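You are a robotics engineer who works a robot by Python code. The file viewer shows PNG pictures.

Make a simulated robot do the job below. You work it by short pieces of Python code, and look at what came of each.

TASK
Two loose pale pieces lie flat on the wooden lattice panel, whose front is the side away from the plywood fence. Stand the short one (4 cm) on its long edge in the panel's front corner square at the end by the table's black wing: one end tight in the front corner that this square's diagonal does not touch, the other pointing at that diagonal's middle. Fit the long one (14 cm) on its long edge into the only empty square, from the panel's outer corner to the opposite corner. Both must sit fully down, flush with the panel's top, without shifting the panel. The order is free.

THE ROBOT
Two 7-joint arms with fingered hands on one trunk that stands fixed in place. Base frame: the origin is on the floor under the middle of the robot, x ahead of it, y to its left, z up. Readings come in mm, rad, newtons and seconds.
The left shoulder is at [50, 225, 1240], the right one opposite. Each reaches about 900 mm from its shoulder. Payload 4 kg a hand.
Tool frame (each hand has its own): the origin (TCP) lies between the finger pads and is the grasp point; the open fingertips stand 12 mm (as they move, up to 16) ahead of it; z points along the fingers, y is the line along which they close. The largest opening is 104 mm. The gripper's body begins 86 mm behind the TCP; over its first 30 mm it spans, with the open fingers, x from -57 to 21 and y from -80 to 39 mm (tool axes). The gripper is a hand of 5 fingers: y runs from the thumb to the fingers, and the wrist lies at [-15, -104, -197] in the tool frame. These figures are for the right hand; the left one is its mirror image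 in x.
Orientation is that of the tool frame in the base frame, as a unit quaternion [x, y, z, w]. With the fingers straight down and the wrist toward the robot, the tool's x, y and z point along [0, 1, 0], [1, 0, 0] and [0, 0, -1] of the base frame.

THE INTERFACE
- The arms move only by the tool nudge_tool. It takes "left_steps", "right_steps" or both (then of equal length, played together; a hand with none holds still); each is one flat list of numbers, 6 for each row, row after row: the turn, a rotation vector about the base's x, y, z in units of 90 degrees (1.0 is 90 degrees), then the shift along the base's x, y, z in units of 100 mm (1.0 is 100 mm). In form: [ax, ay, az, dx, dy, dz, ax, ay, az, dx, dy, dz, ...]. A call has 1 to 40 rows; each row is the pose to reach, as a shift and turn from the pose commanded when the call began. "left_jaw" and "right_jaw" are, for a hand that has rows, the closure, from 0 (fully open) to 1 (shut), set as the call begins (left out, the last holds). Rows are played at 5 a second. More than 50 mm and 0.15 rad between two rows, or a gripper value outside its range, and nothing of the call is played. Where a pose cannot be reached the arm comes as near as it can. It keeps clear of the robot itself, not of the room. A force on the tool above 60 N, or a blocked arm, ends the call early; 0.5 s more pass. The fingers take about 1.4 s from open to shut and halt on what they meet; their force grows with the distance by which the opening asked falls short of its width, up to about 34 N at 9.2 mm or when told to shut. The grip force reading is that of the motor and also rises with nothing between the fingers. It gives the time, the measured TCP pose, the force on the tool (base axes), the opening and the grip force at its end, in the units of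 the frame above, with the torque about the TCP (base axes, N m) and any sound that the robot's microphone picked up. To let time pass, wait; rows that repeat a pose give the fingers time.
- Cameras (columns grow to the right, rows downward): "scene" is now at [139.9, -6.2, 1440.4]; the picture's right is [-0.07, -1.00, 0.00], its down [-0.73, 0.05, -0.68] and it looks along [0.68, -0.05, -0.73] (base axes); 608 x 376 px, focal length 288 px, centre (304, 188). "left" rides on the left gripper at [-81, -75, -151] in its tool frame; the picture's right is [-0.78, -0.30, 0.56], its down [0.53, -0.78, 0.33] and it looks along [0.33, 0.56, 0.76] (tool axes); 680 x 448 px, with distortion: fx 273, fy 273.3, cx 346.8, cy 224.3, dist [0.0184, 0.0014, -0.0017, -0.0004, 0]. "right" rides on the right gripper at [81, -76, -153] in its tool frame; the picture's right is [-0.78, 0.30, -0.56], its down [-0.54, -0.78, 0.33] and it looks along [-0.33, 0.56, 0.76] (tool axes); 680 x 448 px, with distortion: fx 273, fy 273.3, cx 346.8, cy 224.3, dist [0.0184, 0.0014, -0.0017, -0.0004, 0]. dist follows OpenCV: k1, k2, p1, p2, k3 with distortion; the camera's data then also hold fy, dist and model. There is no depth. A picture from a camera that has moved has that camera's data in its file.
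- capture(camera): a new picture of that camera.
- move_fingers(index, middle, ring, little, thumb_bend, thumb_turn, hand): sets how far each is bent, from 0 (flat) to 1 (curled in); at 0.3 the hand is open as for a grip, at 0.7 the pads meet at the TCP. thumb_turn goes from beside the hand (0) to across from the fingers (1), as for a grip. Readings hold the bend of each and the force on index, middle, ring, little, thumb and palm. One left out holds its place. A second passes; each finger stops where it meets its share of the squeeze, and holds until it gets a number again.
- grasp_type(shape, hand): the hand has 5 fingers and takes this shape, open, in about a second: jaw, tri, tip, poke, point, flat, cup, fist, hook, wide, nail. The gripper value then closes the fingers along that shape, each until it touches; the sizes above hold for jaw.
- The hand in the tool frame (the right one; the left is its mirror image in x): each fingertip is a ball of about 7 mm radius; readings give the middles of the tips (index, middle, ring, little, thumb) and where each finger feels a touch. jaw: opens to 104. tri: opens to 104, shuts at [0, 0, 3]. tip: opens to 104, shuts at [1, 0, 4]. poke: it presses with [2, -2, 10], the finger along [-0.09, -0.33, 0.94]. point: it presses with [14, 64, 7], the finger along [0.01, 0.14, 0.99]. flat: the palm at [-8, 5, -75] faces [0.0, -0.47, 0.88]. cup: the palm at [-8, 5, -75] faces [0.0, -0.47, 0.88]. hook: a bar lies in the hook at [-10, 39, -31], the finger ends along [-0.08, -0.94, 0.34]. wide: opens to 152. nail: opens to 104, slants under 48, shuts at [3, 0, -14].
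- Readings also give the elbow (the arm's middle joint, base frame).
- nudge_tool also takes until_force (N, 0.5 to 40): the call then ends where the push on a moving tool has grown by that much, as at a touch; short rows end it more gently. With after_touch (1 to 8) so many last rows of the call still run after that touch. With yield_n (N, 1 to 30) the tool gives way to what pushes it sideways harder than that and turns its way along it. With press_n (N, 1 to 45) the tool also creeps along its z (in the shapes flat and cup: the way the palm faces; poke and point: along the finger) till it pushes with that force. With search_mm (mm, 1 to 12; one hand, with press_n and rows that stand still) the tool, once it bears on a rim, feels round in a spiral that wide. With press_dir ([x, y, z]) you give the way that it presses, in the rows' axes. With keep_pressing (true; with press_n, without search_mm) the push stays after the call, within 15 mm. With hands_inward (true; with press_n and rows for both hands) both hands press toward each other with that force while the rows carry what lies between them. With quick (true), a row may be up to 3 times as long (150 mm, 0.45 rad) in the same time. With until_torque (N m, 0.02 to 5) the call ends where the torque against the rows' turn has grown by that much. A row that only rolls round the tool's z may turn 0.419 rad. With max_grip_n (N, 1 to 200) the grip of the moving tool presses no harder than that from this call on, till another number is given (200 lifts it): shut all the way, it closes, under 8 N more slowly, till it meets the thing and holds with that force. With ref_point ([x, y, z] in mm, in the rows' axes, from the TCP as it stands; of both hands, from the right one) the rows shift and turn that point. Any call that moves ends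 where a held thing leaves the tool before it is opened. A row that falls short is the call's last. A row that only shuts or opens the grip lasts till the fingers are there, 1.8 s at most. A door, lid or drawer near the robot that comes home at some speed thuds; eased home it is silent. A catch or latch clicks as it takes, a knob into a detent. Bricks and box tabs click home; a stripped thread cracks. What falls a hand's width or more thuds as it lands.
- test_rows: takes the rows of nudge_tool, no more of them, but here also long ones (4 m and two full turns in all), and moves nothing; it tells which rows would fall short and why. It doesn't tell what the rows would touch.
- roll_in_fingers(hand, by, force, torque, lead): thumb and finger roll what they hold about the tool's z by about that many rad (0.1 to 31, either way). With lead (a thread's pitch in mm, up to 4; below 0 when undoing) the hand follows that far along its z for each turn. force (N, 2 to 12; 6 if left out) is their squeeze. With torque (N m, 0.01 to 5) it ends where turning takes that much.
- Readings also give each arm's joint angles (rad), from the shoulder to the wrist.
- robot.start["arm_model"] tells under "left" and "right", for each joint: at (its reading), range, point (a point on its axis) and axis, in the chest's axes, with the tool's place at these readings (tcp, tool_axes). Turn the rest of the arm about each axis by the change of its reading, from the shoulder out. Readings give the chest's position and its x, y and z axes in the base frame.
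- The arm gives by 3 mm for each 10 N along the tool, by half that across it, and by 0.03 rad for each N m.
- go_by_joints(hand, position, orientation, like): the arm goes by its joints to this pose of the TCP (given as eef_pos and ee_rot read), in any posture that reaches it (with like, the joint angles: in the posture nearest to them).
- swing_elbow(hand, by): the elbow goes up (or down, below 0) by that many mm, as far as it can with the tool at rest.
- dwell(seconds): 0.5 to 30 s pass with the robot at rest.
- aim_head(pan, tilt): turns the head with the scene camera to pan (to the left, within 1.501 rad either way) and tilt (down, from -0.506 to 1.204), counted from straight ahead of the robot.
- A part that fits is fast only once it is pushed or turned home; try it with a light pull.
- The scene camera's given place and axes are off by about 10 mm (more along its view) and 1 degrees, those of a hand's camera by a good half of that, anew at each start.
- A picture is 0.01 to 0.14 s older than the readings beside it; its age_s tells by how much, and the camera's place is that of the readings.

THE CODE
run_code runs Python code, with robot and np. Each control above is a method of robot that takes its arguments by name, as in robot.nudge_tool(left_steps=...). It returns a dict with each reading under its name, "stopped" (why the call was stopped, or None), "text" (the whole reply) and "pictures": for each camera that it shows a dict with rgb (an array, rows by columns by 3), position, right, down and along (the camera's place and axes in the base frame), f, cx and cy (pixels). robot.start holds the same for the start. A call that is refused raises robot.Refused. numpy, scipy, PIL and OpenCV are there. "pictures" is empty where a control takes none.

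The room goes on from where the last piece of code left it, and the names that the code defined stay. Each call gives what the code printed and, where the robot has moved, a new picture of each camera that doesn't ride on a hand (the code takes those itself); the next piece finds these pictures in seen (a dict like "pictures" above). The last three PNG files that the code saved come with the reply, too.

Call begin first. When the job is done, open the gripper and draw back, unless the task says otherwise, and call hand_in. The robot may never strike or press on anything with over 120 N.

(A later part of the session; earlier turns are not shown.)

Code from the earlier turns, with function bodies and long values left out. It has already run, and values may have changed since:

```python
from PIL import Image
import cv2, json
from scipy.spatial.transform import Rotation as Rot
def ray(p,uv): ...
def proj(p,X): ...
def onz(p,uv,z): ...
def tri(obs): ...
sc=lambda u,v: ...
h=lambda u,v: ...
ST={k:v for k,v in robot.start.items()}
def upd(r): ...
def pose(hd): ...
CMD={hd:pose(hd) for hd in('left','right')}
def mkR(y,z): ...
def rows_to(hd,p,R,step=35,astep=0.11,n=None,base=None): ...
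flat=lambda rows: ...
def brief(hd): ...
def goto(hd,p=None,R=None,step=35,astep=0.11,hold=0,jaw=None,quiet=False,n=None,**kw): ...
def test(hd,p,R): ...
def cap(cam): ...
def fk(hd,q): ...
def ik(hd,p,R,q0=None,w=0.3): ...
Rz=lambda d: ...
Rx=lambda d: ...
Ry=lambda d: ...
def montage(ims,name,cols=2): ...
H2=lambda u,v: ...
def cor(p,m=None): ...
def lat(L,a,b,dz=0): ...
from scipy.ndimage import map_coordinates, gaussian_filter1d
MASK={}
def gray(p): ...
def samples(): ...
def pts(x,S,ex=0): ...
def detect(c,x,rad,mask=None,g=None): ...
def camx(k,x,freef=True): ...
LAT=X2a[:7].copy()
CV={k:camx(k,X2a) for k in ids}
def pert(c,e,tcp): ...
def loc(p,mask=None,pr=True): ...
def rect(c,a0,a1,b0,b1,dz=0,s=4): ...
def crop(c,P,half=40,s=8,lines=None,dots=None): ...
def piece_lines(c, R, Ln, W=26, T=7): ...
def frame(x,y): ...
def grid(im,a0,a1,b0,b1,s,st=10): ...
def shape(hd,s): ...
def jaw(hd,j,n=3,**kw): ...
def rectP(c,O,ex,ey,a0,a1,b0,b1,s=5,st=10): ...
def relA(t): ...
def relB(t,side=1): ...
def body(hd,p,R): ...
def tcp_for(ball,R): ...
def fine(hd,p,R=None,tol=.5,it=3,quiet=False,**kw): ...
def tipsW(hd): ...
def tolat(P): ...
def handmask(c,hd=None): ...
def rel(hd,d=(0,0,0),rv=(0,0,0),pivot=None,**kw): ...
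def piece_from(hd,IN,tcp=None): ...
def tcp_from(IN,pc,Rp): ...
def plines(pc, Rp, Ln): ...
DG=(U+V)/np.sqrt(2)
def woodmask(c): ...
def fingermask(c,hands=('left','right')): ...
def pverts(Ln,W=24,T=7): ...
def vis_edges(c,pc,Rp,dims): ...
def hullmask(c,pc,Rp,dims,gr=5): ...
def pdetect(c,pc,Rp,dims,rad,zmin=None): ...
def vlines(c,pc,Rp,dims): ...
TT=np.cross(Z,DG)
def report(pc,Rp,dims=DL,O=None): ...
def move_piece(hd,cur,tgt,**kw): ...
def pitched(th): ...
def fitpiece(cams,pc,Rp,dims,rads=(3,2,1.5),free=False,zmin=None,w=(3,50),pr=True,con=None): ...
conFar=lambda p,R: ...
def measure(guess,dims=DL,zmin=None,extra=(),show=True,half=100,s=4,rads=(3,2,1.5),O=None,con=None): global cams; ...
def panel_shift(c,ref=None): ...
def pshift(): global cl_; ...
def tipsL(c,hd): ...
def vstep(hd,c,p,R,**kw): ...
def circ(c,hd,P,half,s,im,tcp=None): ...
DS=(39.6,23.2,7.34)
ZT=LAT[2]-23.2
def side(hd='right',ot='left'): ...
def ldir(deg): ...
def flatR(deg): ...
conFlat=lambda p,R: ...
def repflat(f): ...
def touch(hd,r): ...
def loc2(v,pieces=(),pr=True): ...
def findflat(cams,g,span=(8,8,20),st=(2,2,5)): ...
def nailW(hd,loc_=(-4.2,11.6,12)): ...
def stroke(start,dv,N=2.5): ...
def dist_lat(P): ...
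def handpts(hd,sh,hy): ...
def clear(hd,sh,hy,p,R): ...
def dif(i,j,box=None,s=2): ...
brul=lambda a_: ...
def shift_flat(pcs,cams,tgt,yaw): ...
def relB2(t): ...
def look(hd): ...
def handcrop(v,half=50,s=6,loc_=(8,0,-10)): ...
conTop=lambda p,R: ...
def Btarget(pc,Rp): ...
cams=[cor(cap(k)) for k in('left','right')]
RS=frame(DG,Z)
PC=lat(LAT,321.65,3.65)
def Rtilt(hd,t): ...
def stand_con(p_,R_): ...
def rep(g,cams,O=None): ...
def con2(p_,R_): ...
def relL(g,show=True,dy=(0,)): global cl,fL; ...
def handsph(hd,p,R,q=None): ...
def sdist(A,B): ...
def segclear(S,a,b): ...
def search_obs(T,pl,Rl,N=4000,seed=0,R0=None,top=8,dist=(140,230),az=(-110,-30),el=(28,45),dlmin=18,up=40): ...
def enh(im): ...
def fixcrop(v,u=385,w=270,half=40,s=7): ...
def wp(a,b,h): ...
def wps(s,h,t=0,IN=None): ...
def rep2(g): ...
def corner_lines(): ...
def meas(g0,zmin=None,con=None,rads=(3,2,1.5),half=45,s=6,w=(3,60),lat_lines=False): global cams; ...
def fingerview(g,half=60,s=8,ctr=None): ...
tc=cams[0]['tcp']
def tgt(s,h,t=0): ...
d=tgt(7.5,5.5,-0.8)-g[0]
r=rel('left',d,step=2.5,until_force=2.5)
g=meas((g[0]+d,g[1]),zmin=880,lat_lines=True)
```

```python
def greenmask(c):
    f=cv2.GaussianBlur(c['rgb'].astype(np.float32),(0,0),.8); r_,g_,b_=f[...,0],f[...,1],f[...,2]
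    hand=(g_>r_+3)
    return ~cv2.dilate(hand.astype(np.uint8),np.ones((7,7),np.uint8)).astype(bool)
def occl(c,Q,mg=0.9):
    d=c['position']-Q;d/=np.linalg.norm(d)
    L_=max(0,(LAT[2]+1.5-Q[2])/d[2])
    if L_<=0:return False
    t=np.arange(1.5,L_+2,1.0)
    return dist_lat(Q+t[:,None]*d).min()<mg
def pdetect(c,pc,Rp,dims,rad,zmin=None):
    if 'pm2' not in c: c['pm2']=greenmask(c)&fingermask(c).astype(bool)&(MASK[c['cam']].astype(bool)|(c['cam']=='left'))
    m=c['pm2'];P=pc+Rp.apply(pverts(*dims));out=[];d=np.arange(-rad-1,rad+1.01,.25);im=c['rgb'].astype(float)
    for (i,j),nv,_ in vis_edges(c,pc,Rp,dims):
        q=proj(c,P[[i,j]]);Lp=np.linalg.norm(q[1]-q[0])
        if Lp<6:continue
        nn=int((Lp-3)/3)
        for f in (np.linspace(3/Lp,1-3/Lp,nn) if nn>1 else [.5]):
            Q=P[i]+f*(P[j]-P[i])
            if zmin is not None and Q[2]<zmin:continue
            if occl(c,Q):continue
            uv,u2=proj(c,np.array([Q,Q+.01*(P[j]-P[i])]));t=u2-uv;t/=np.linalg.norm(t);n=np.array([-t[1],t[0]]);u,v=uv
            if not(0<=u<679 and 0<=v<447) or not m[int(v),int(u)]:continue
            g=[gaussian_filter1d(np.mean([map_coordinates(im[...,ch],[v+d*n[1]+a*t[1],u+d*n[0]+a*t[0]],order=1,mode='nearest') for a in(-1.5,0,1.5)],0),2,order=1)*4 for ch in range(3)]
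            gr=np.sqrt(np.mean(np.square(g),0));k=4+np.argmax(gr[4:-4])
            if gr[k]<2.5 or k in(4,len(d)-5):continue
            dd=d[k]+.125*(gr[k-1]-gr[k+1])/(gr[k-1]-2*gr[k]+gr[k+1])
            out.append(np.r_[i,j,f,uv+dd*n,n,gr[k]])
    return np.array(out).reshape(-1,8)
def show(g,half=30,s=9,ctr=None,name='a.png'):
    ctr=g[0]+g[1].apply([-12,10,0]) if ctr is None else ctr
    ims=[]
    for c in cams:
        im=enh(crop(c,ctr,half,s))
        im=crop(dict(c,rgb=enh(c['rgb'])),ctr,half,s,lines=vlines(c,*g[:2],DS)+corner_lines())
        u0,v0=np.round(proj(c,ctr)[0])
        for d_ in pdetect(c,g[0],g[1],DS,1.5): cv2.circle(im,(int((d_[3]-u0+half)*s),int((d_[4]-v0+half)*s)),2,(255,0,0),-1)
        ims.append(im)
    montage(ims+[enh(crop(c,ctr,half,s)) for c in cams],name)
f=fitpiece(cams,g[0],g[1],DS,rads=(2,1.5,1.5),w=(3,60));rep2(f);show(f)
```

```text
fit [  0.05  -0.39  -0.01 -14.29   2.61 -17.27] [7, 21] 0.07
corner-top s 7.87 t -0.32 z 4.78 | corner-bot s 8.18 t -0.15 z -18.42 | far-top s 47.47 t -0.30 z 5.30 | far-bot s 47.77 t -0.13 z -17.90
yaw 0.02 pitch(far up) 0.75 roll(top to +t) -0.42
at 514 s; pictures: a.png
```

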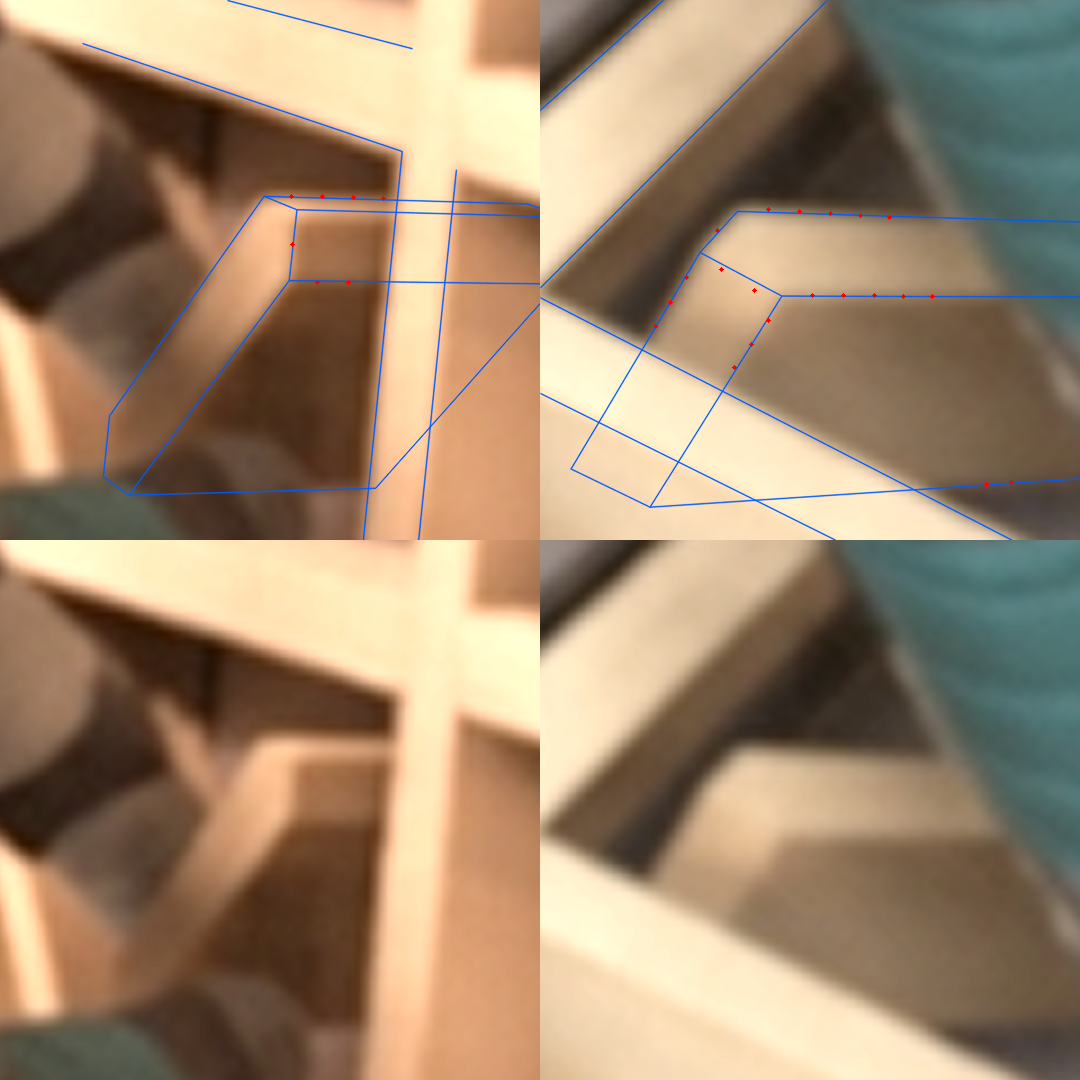

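```python
g=(f[0],f[1]);REF=cams[1]['id'];CRF=cams[1]
r=rel('left',[-0.4,-0.2,-5.2],n=8,until_force=2.2,hold=3);print(r.get('left_touch'),r.get('left_mean force'))
g=meas((g[0]+[-.4,-.2,-5],g[1]),rads=(2.5,1.5,1.5));show(g)
```

```text
left t 516.7 p [785.8   1.  881.5] err [-0.01 -1.09  2.41] aerr [-0.03  0.    0.11] F [-0.1, -0.6, 1.2] open 4.8 ff [4.8, 0.1, 0.1, 0.0, 4.5, 0.0] stop None
[[-1.2, 2.6, 2.8], None, None, None, [-0.1, -4.4, 3.4]] [0.24, 0.13, 1.35]
loc 218 [-1.46 -0.48  0.89  0.06  1.36  0.47] 26 0.2
loc 219 [ 2.09  0.69 -0.62  2.38  1.96  2.09] 57 0.14
fit [ 0.32  0.07 -0.07 -8.32 18.38 10.18] [6, 15] 0.05
corner-top s 8.00 t -0.56 z 0.08 | corner-bot s 7.88 t -0.58 z -23.12 | far-top s 47.60 t -0.14 z -0.13 | far-bot s 47.48 t -0.16 z -23.33
yaw 0.61 pitch(far up) -0.30 roll(top to +t) 0.06
tips in piece [11.03  7.9   9.39] [11.56  8.53 -8.2 ] | ball s,t,z [39.91 -1.07 -3.52]
at 517 s; pictures: scene, a.png
```

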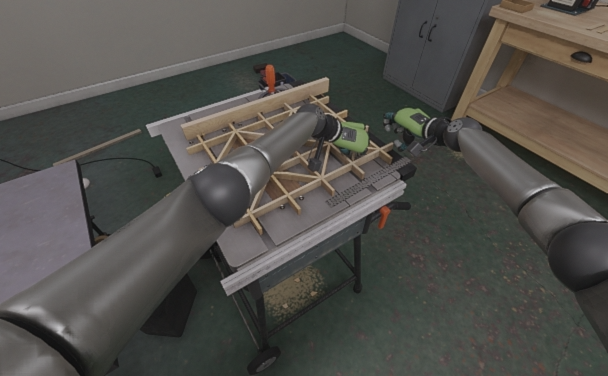

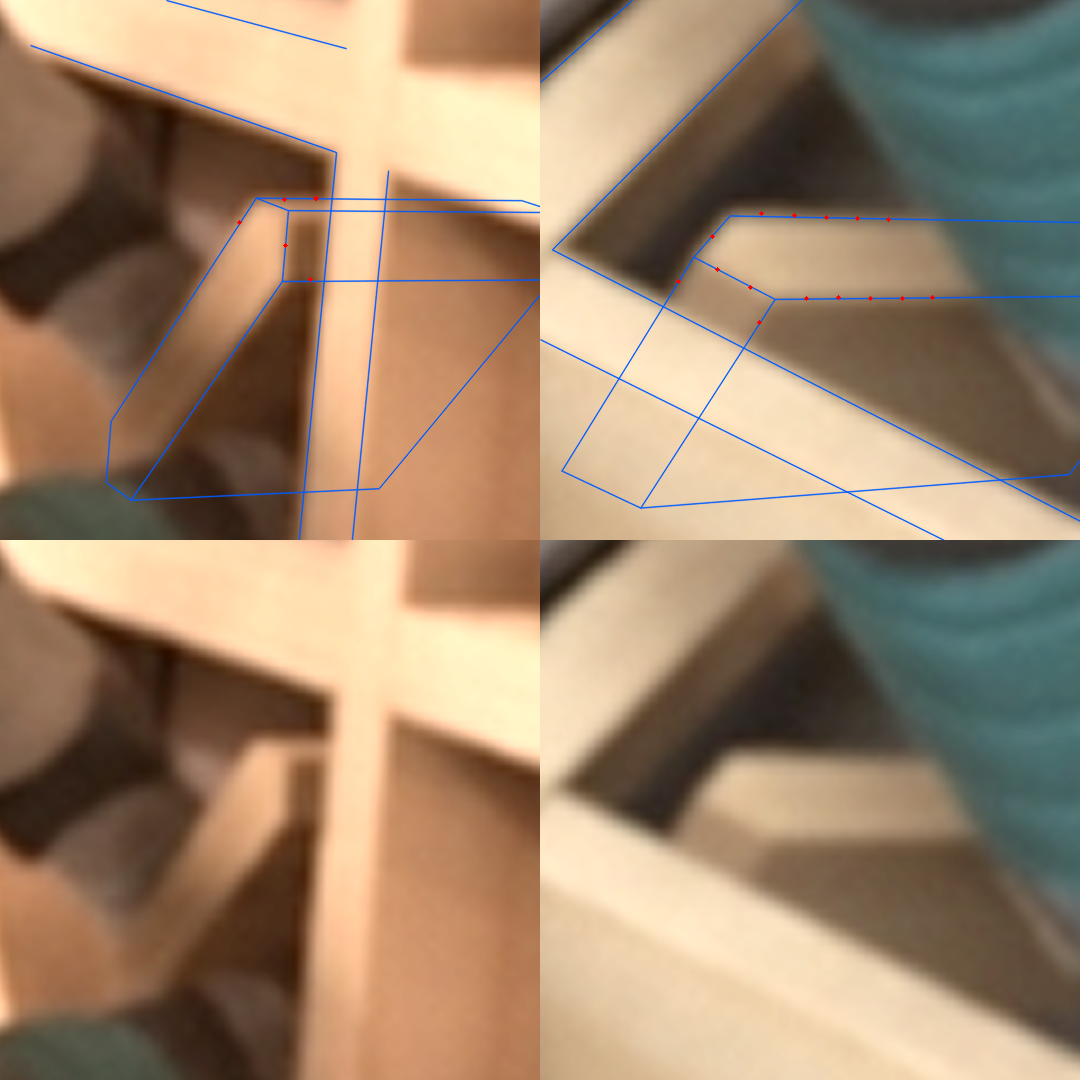

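```python
tc=cams[0]['tcp'];print([clear('left','tip',hy,*tc) for hy in(9,13.7,15)])
for s_ in(32,33,34):
    print(s_,[[float(clear('left','tip',hy,tcp_for(PC+s_*DG+[0,0,-dep]-.5*TT,tc[1]),tc[1])[0]) for hy in(10,13.5)] for dep in(0,1,2)])
r=jaw('left',0.875,n=4)
brief('left');print(np.array(ST['left_fingertips'])[[0,4]],r.get('left_touch'),r.get('heard'))
g=meas(g,rads=(2.5,1.5,1.5),con=stand_con);show(g)
Image.fromarray(dif(REF,cams[1]['id'],(0,0,400,400),2)).save('b.png')
```

```text
[(np.float64(6.0), array([ -0., -16., -14.])), (np.float64(3.5), array([ -0., -19., -11.])), (np.float64(2.7), array([ -0., -21., -11.]))]
32 [[3.6, 1.7], [2.9, 0.9], [2.3, 0.2]]
33 [[4.1, 2.2], [3.4, 1.4], [2.8, 0.7]]
34 [[4.6, 2.6], [4.0, 1.9], [3.3, 1.3]]
left t 518.5 p [785.3   1.8 880.2] err [-0.51 -0.29  1.11] aerr [-0.03  0.    0.11] F [0.3, 0.1, 0.3] open 13.1 ff [0.0, 0.1, 0.0, 0.0, 0.0, 0.1] stop None
[[ -1.   12.6   3.9]
 [ -0.5 -14.7   2.7]] None None
loc 220 [-1.43 -0.55  0.86 -0.09  0.71  0.64] 23 0.16
loc 221 [ 1.38  0.06 -0.65  0.27  1.09  3.6 ] 56 0.12
fit [  0.1    0.31   0.05   1.2   -5.62 -16.03] [7, 14] 0.03
corner-top s 8.03 t 0.06 z 0.02 | corner-bot s 8.04 t 0.06 z -23.18 | far-top s 47.63 t -0.16 z 0.03 | far-bot s 47.64 t -0.15 z -23.17
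yaw -0.31 pitch(far up) 0.02 roll(top to +t) -0.01
tips in piece [11.19  6.8  12.86] [ 10.39   6.19 -14.45] | ball s,t,z [39.44 -0.34 -4.84]
at 519 s; pictures: scene, a.png, b.png
```

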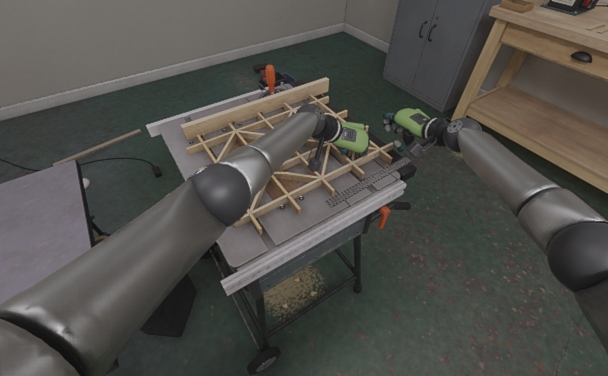

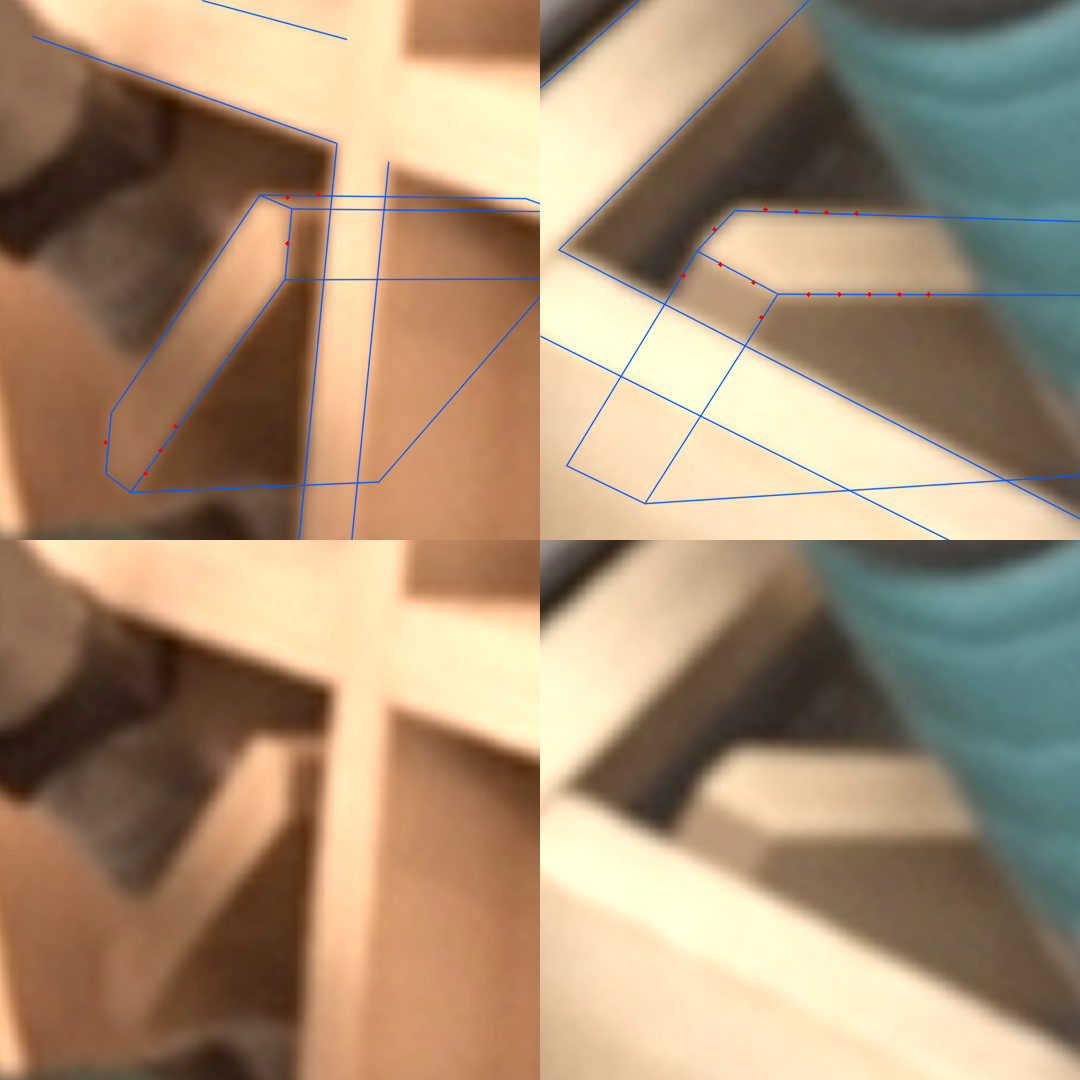

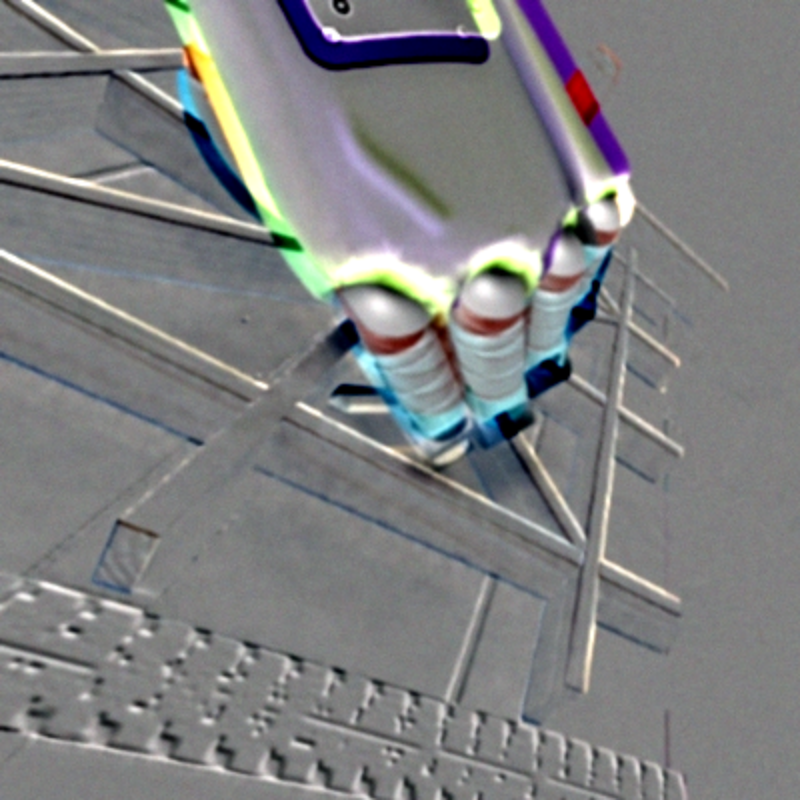

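```python
def tabshift(c,ref=None,box=(325,420,-78,-20)):
    ref=ref or CRF;s=5
    A=cv2.cvtColor(np.array(rect(ref,*box,dz=ZT-LAT[2],s=s)),cv2.COLOR_RGB2GRAY).astype(np.float32)
    B=cv2.cvtColor(np.array(rect(c,*box,dz=ZT-LAT[2],s=s)),cv2.COLOR_RGB2GRAY).astype(np.float32)
    Wm=np.eye(2,3,dtype=np.float32)
    _,Wm=cv2.findTransformECC(A,B,Wm,cv2.MOTION_TRANSLATION,(3,100,1e-6))
    return np.array([-Wm[0,2]/s,Wm[1,2]/s])   # panel shift (a,b) against the table
print([tabshift(CV[i]) for i in(209,213,215,219,221)])
rel('left',[1.6,0.2,3.6],n=3,hold=1)
g=meas(g,rads=(2,1.5,1.5),con=stand_con);show(g);print(tabshift(cams[1]))
```

```text
[array([ 0.13, -0.09], dtype=float32), array([0.16, 0.13], dtype=float32), array([0.11, 0.13], dtype=float32), array([-0.02, -0.02], dtype=float32), array([-0.02, -0.08], dtype=float32)]
left t 519.4 p [784.8   1.7 884.3] err [-2.61 -0.59  1.61] aerr [0.11 0.   0.03] F [-0.6, -0.6, -0.1] open 13.1 ff [0.1, 0.1, 0.1, 0.0, 0.0, 0.0] stop None
loc 222 [-0.07 -0.3   1.46  0.13 -0.37 -3.19] 27 0.18
loc 223 [ 1.34  0.11 -0.61 -0.08  1.46  3.29] 57 0.11
fit [-0.13 -0.25  0.13 -0.19  1.37 -6.97] [14, 18] 0.04
corner-top s 7.92 t -0.06 z 0.17 | corner-bot s 7.90 t -0.06 z -23.03 | far-top s 47.52 t -0.55 z 0.13 | far-bot s 47.49 t -0.55 z -23.07
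yaw -0.71 pitch(far up) -0.06 roll(top to +t) -0.00
tips in piece [12.19 11.35 12.36] [ 11.35  10.82 -14.95] | ball s,t,z [40.3  -0.18 -0.15]
[ 0.   -0.04]
at 519 s; pictures: scene, a.png
```

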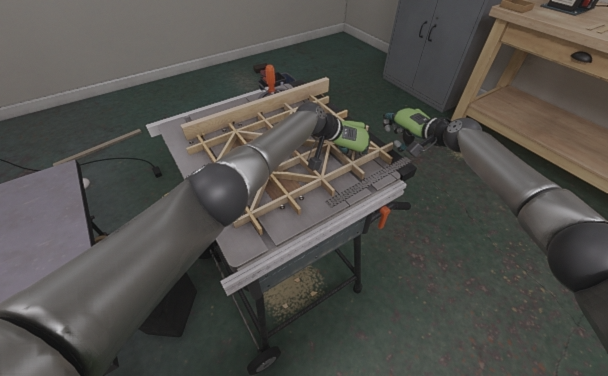

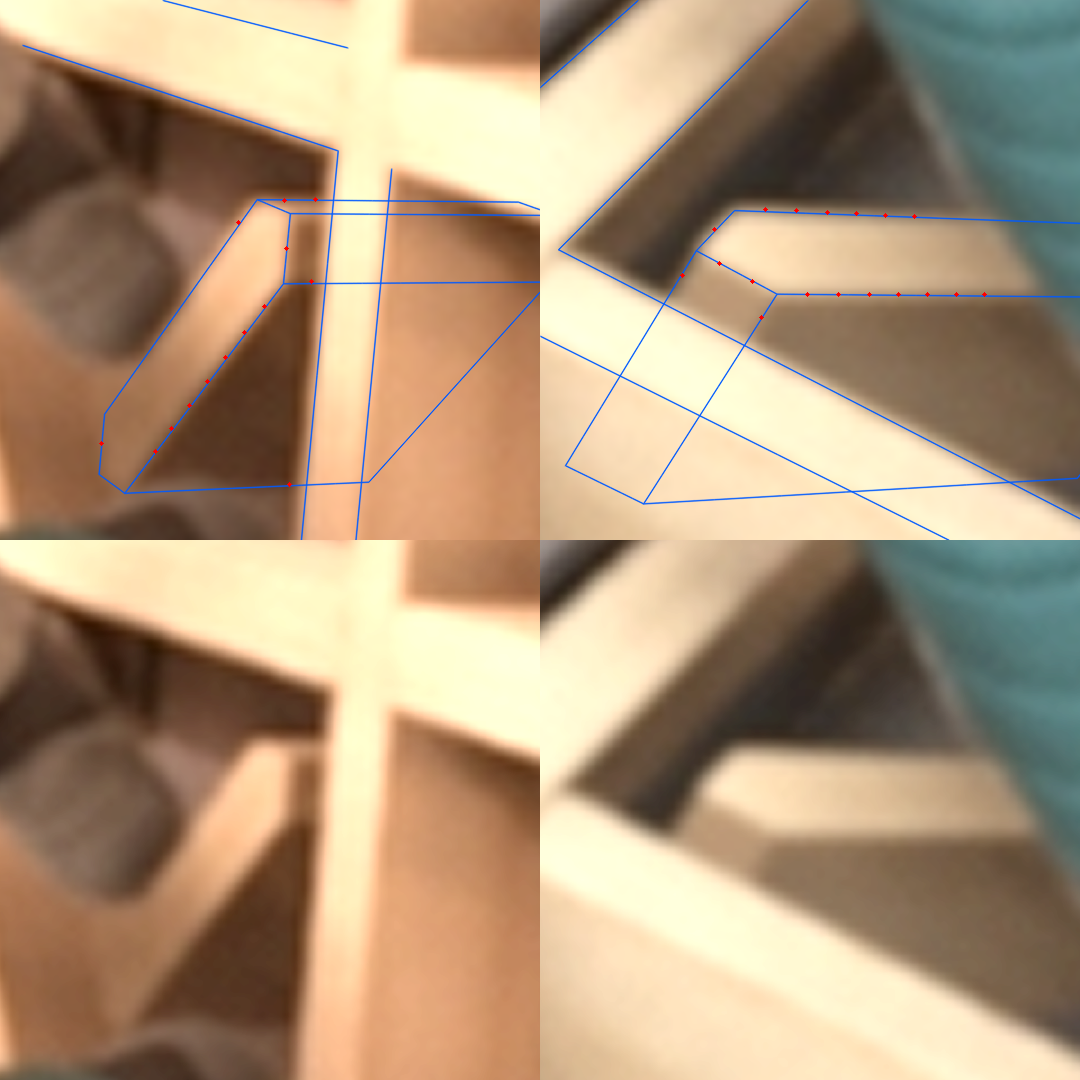

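```python
rel('left',[0.5,-0.3,-1.3],n=2,hold=1,quiet=True)
r=jaw('left',1.0,n=6,max_grip_n=2)
brief('left');print(r.get('left_touch'),np.array(ST['left_fingertips'])[[0,4]],r.get('left_mean force'))
g=meas(g,rads=(2.5,1.5,1.5));show(g);print(tabshift(cams[1]))
```

```text
left t 521.9 p [786.7   0.7 883.5] err [-1.21 -1.29  2.11] aerr [-0.03  0.    0.11] F [0.7, -0.5, 0.4] open 6.4 ff [1.4, 0.0, 0.0, 0.1, 1.6, 0.0] stop None
[[-0.4, 3.2, 2.8], None, None, None, [-0.6, -3.3, 3.4]] [[-1.3 10.1  4.5]
 [ 0.  -8.6  2.8]] [-0.33, -0.04, 0.0]
loc 224 [-0.2   0.7   1.24  0.31 -0.6   2.77] 21 0.13
loc 225 [ 1.35  0.   -0.59 -0.05  1.35  3.33] 59 0.11
fit [-0.42 -1.35  0.48 29.32  4.01 -2.22] [7, 18] 0.06
corner-top s 7.56 t -1.71 z 0.74 | corner-bot s 7.43 t -1.03 z -22.45 | far-top s 47.15 t -2.29 z 0.52 | far-bot s 47.03 t -1.61 z -22.67
yaw -0.83 pitch(far up) -0.32 roll(top to +t) -1.68
tips in piece [14.43  9.35  8.22] [ 13.99   9.65 -10.6 ] | ball s,t,z [42.07 -0.17 -1.17]
[-0.01 -0.05]
at 522 s; pictures: scene, a.png
```

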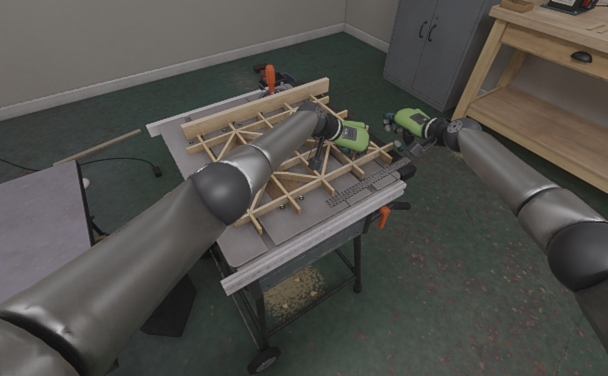

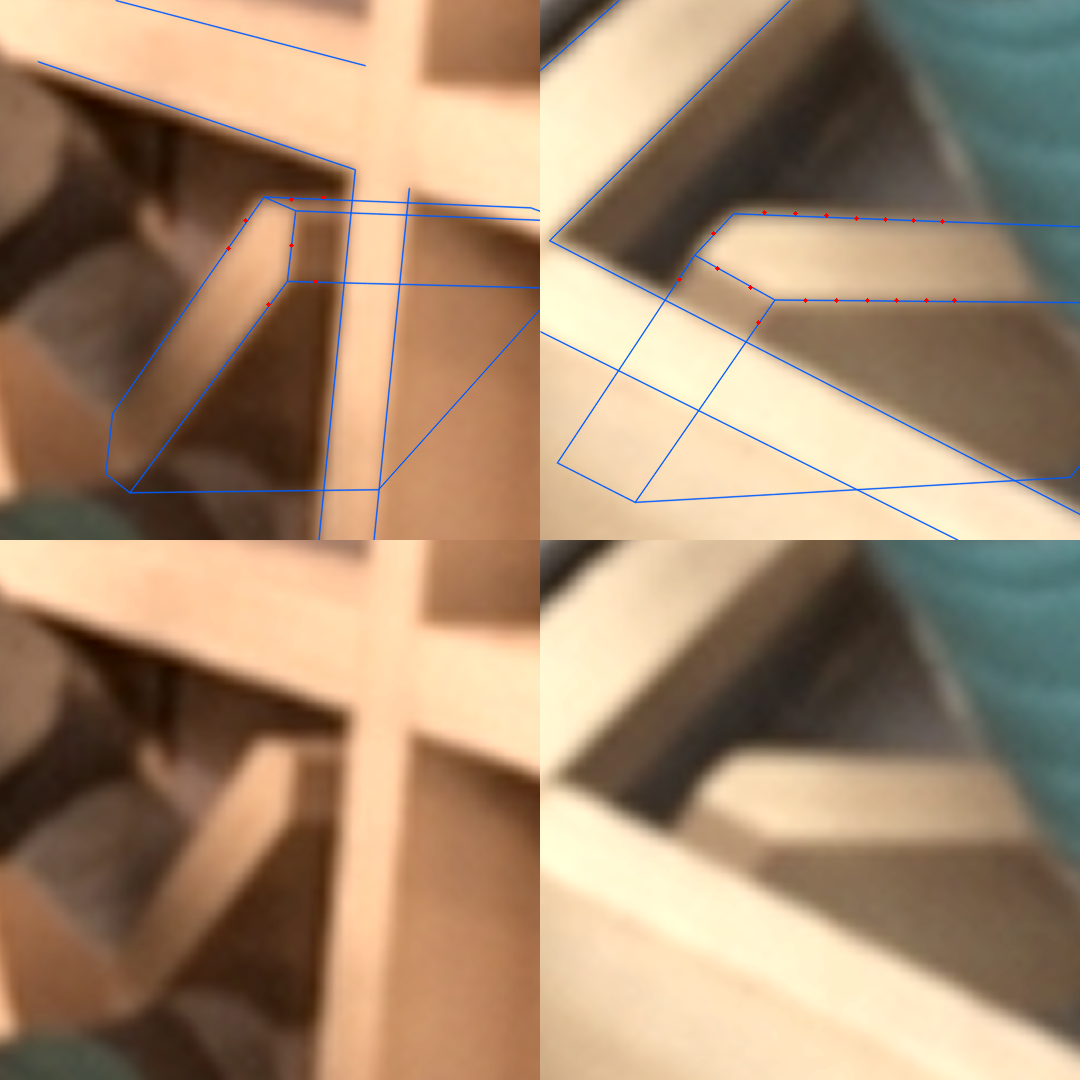

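```python
d=-4.2*DG+1.5*TT+np.array([0,0,-0.2])
r=rel('left',d,n=6,hold=2);print(r.get('left_touch'),r.get('left_mean force'))
g=meas((g[0]+d,g[1]),rads=(2.5,1.5,1.5));show(g,ctr=PC+9*DG);print(tabshift(cams[1]))
```

```text
left t 523.6 p [782.2   3.2 883.6] err [-1.52 -0.32  2.41] aerr [-0.03  0.    0.11] F [0.1, -0.2, 0.3] open 6.4 ff [1.6, 0.0, 0.1, 0.0, 1.5, 0.0] stop None
[[-0.6, 3.7, 3.9], None, None, None, [-1.2, -3.3, 3.5]] [-0.09, 0.01, -0.06]
loc 226 [-0.44  0.47  0.99 -0.46  0.   -0.1 ] 27 0.18
loc 227 [ 1.36  0.07 -0.66 -0.37  2.02  2.9 ] 56 0.1
fit [  1.01   0.8    0.02  33.24 -13.17 -13.69] [4, 16] 0.06
corner-top s 4.21 t 0.48 z 0.30 | corner-bot s 4.40 t 1.93 z -22.85 | far-top s 43.79 t -0.64 z 0.56 | far-bot s 43.99 t 0.82 z -22.59
yaw -1.62 pitch(far up) 0.38 roll(top to +t) -3.59
tips in piece [13.06  9.5   7.83] [ 12.43   9.16 -10.98] | ball s,t,z [37.31  2.06 -1.31]
[ 0.01 -0.05]
at 524 s; pictures: scene, a.png
```

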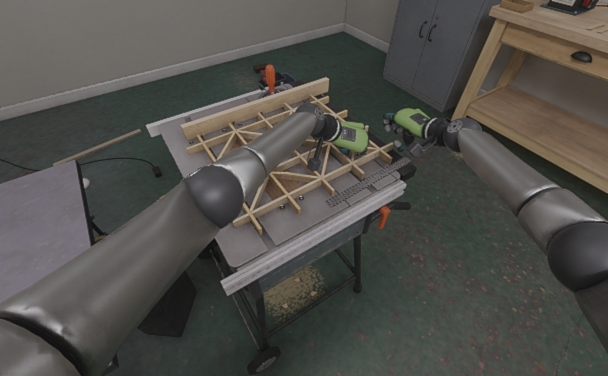

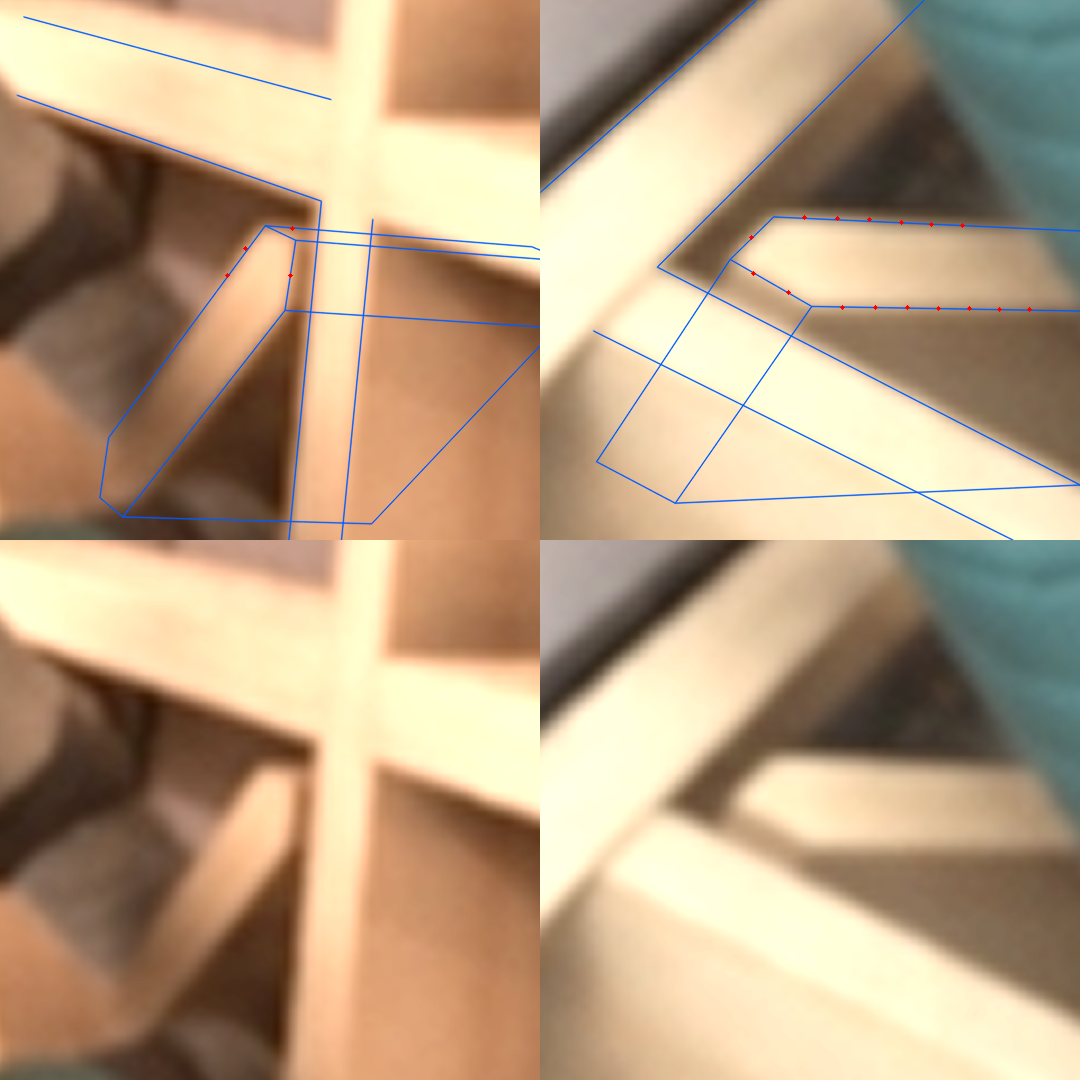

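```python
def soft_con(p_,R_):
    w=R_.apply([0,1,0]); return np.array([(p_[2]-ZT-11.6)*.15,(w@DG)*5,(w@TT)*5])
d=-2.7*DG-0.1*TT+np.array([0,0,-0.1])
r=rel('left',d,n=6,hold=2);print(r.get('left_touch'),r.get('left_mean force'))
g=meas((g[0]+d,Rot.from_rotvec([0,0,np.radians(-1.2)])*RS),rads=(2.5,1.5,1.5),con=soft_con);show(g,ctr=PC+9*DG);print(tabshift(cams[1]))
```

```text
left t 525.3 p [779.3   3.5 883.5] err [-1.72  0.06  2.41] aerr [-0.03  0.    0.11] F [0.0, 0.5, 0.9] open 6.4 ff [1.5, 0.0, 0.1, 0.1, 1.5, 0.0] stop None
[[-1.0, 3.1, 3.8], None, None, None, [0.3, -3.7, 3.0]] [0.23, -0.3, -0.02]
loc 228 [-0.01  0.98  0.63 -0.41  0.21  1.91] 16 0.1
loc 229 [ 1.35  0.07 -0.64 -0.37  1.62  3.05] 54 0.12
fit [ 0.04  0.47 -0.17 23.29 -2.43 25.19] [2, 16] 0.05
corner-top s 1.61 t 0.67 z 0.14 | corner-bot s 1.66 t 1.21 z -23.05 | far-top s 41.21 t 0.84 z 0.22 | far-bot s 41.26 t 1.38 z -22.97
yaw 0.24 pitch(far up) 0.12 roll(top to +t) -1.34
tips in piece [12.95  9.04  8.2 ] [ 12.89   9.44 -10.62] | ball s,t,z [34.84  2.85 -1.78]
[ 0.01 -0.09]
at 525 s; pictures: scene, a.png
```

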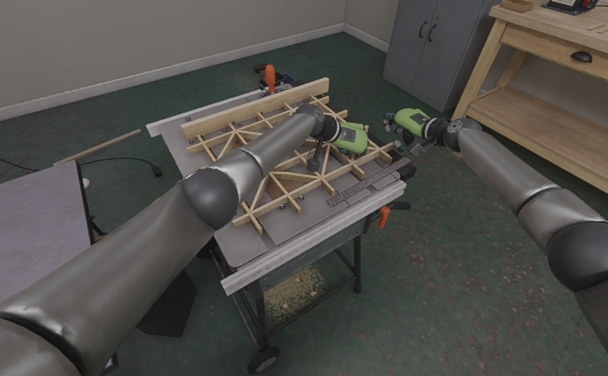

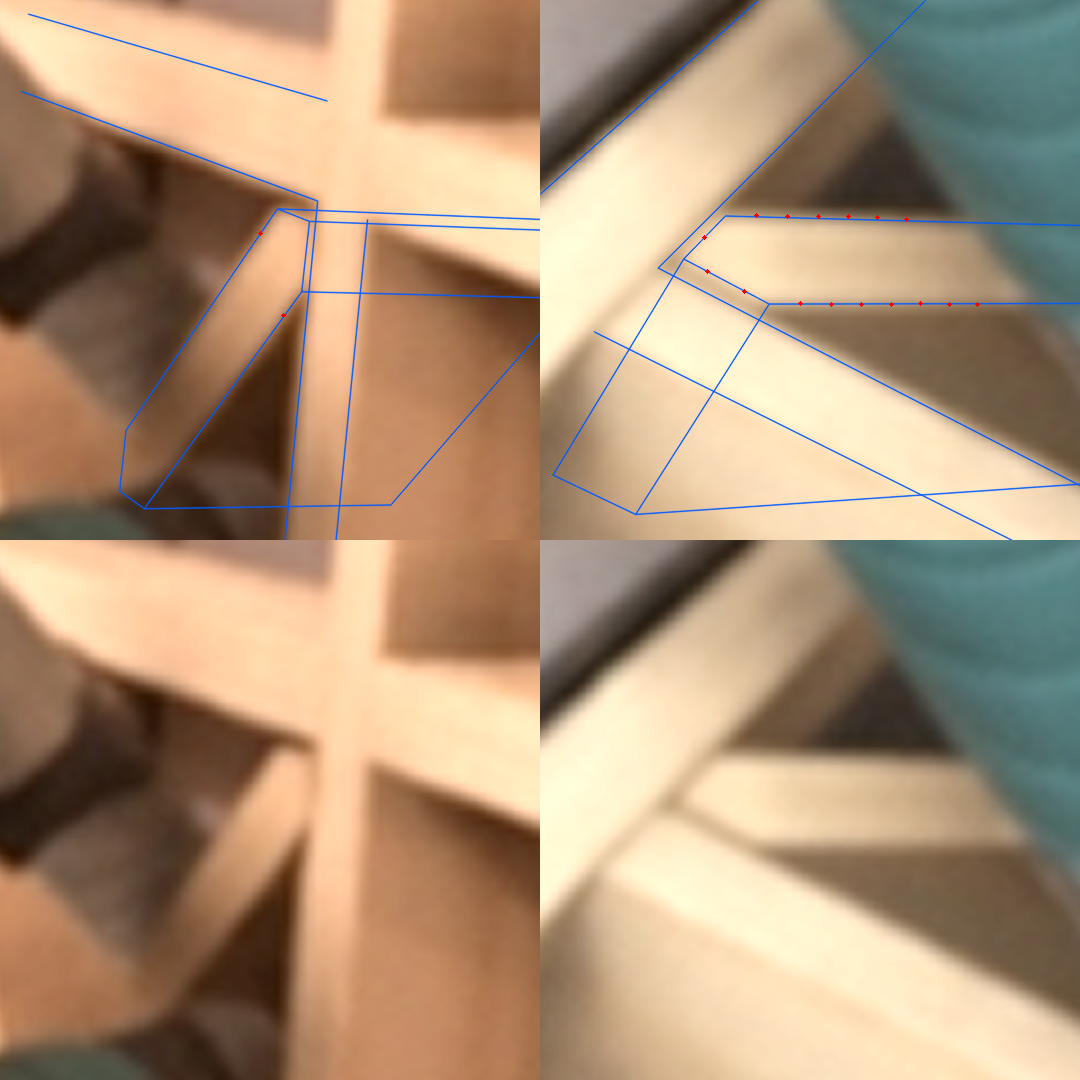

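```python
d=-1.6*DG-0.9*TT+np.array([0,0,0])
r=rel('left',d,n=6,hold=3);print(r.get('left_touch'),r.get('left_mean force'),r.get('heard'))
g=meas((g[0]+d,RS),rads=(2,1.5,1.5),con=soft_con);show(g,ctr=PC+9*DG);print(tabshift(cams[1]))
```

```text
left t 527.2 p [778.1   1.9 883.9] err [-1.32 -0.65  2.81] aerr [-0.03  0.    0.11] F [1.1, -0.7, -0.2] open 6.3 ff [1.4, 0.1, 0.0, 0.0, 1.4, 0.1] stop None
[[-1.1, 4.0, 4.5], None, None, None, [0.3, -2.6, 3.7]] [0.23, 0.34, -0.05] None
loc 230 [-0.52  0.22  0.78 -0.51  0.29  0.09] 18 0.13
loc 231 [ 1.65  0.14 -0.76  0.28  1.48  3.61] 52 0.09
fit [-1.18 -0.27 -0.03  7.45  1.44 -6.16] [3, 14] 0.03
corner-top s -1.13 t -0.12 z 0.18 | corner-bot s -1.16 t 0.05 z -23.02 | far-top s 38.47 t -0.36 z 0.12 | far-bot s 38.44 t -0.19 z -23.08
yaw -0.35 pitch(far up) -0.09 roll(top to +t) -0.43
tips in piece [14.08  9.56  9.4 ] [13.86 10.25 -9.41] | ball s,t,z [33.15  0.47 -1.22]
[-0.09 -0.28]
at 527 s; pictures: scene, a.png
```

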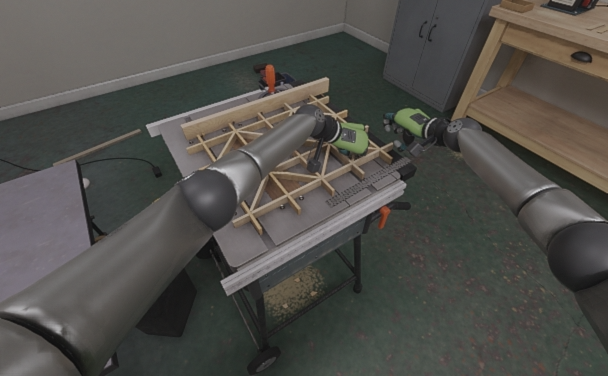

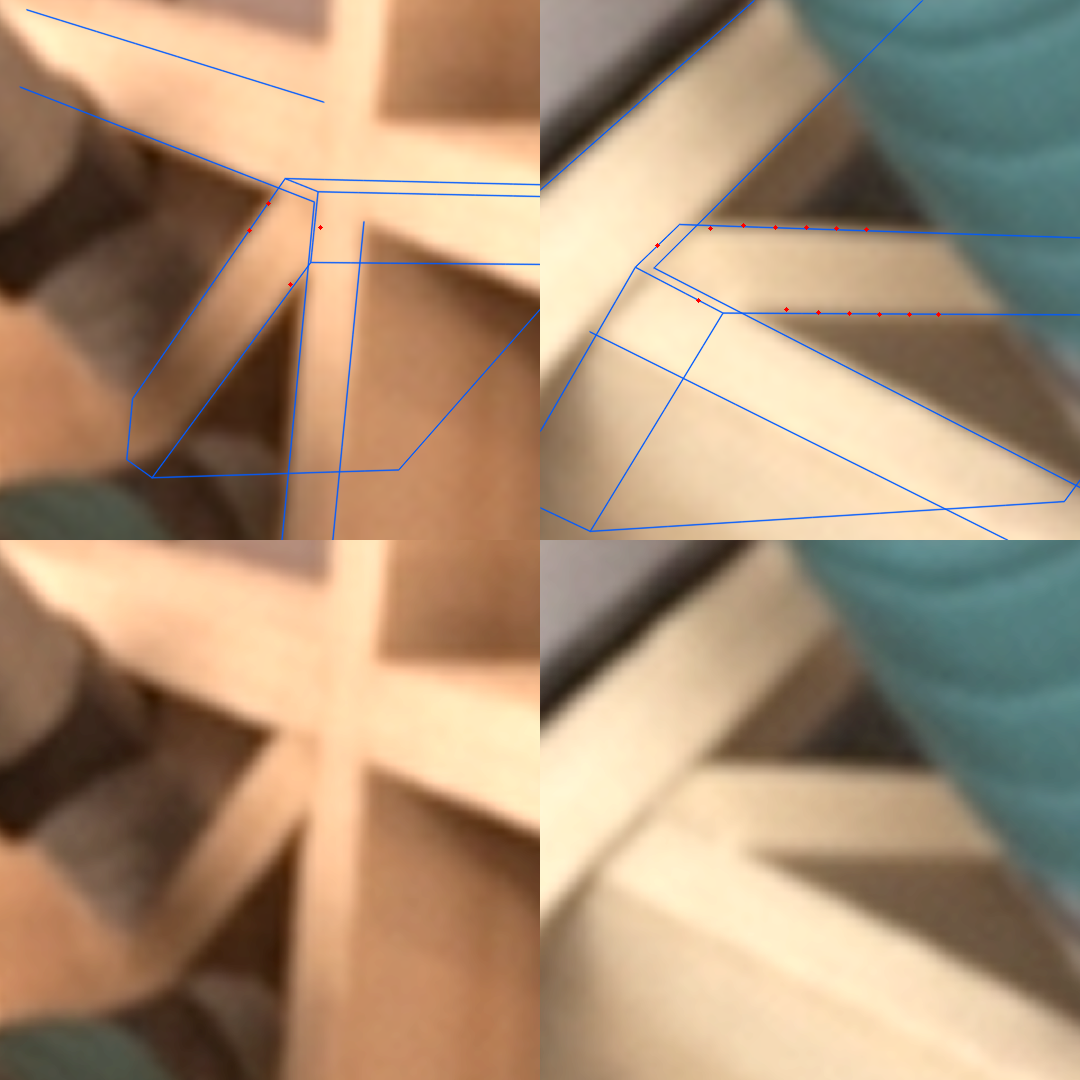

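```python
tc=cams[0]['tcp'];print([clear('left','tip',hy,*tc) for hy in(9.5,12.8,13.7)])
r=jaw('left',0.888,n=4)
brief('left');print(np.array(ST['left_fingertips'])[[0,4]],r.get('left_touch'),r.get('left_mean force'),r.get('heard'))
gT=(tgt(0,0),RS)
def seat_con(p_,R_):
    w=R_.apply([0,1,0]); tip=p_+R_.apply([-19.8,11.6,0])-PC
    return np.array([(p_[2]-ZT-11.6)*.15,(w@DG)*8,(w@TT)*8,(tip@DG)*.3])
g=meas(gT,rads=(2,1.5,1.5),con=seat_con);show(g,ctr=PC+9*DG);print(tabshift(cams[1]))
```

```text
[(np.float64(3.1), array([ -0., -14.,  -7.])), (np.float64(1.2), array([ -0., -17.,  -7.])), (np.float64(0.7), array([ -0., -18.,  -7.]))]
left t 528.8 p [778.    1.9 883.9] err [-1.42 -0.65  2.81] aerr [-0.03  0.    0.11] F [-1.0, 0.6, 0.4] open 10.6 ff [0.0, 0.0, 0.0, 0.0, 0.1, 0.1] stop None
[[ -1.1  11.5   3.7]
 [ -0.1 -13.5   2.8]] None [0.18, 0.01, 0.0] None
loc 232 [-0.54  0.25  0.73 -0.64  0.32  0.78] 17 0.14
loc 233 [ 1.6   0.09 -0.77  0.29  1.76  3.54] 50 0.11
fit [ -0.36  -0.25  -0.02   3.37   0.22 -21.09] [5, 14] 0.03
corner-top s -0.35 t 0.13 z -0.02 | corner-bot s -0.36 t 0.21 z -23.22 | far-top s 39.24 t -0.70 z -0.03 | far-bot s 39.23 t -0.63 z -23.23
yaw -1.21 pitch(far up) -0.02 roll(top to +t) -0.19
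tips in piece [13.12 10.51 10.47] [ 12.56   9.98 -14.55] | ball s,t,z [33.03  0.5  -1.27]
[-0.09 -0.22]
at 529 s; pictures: scene, a.png
```

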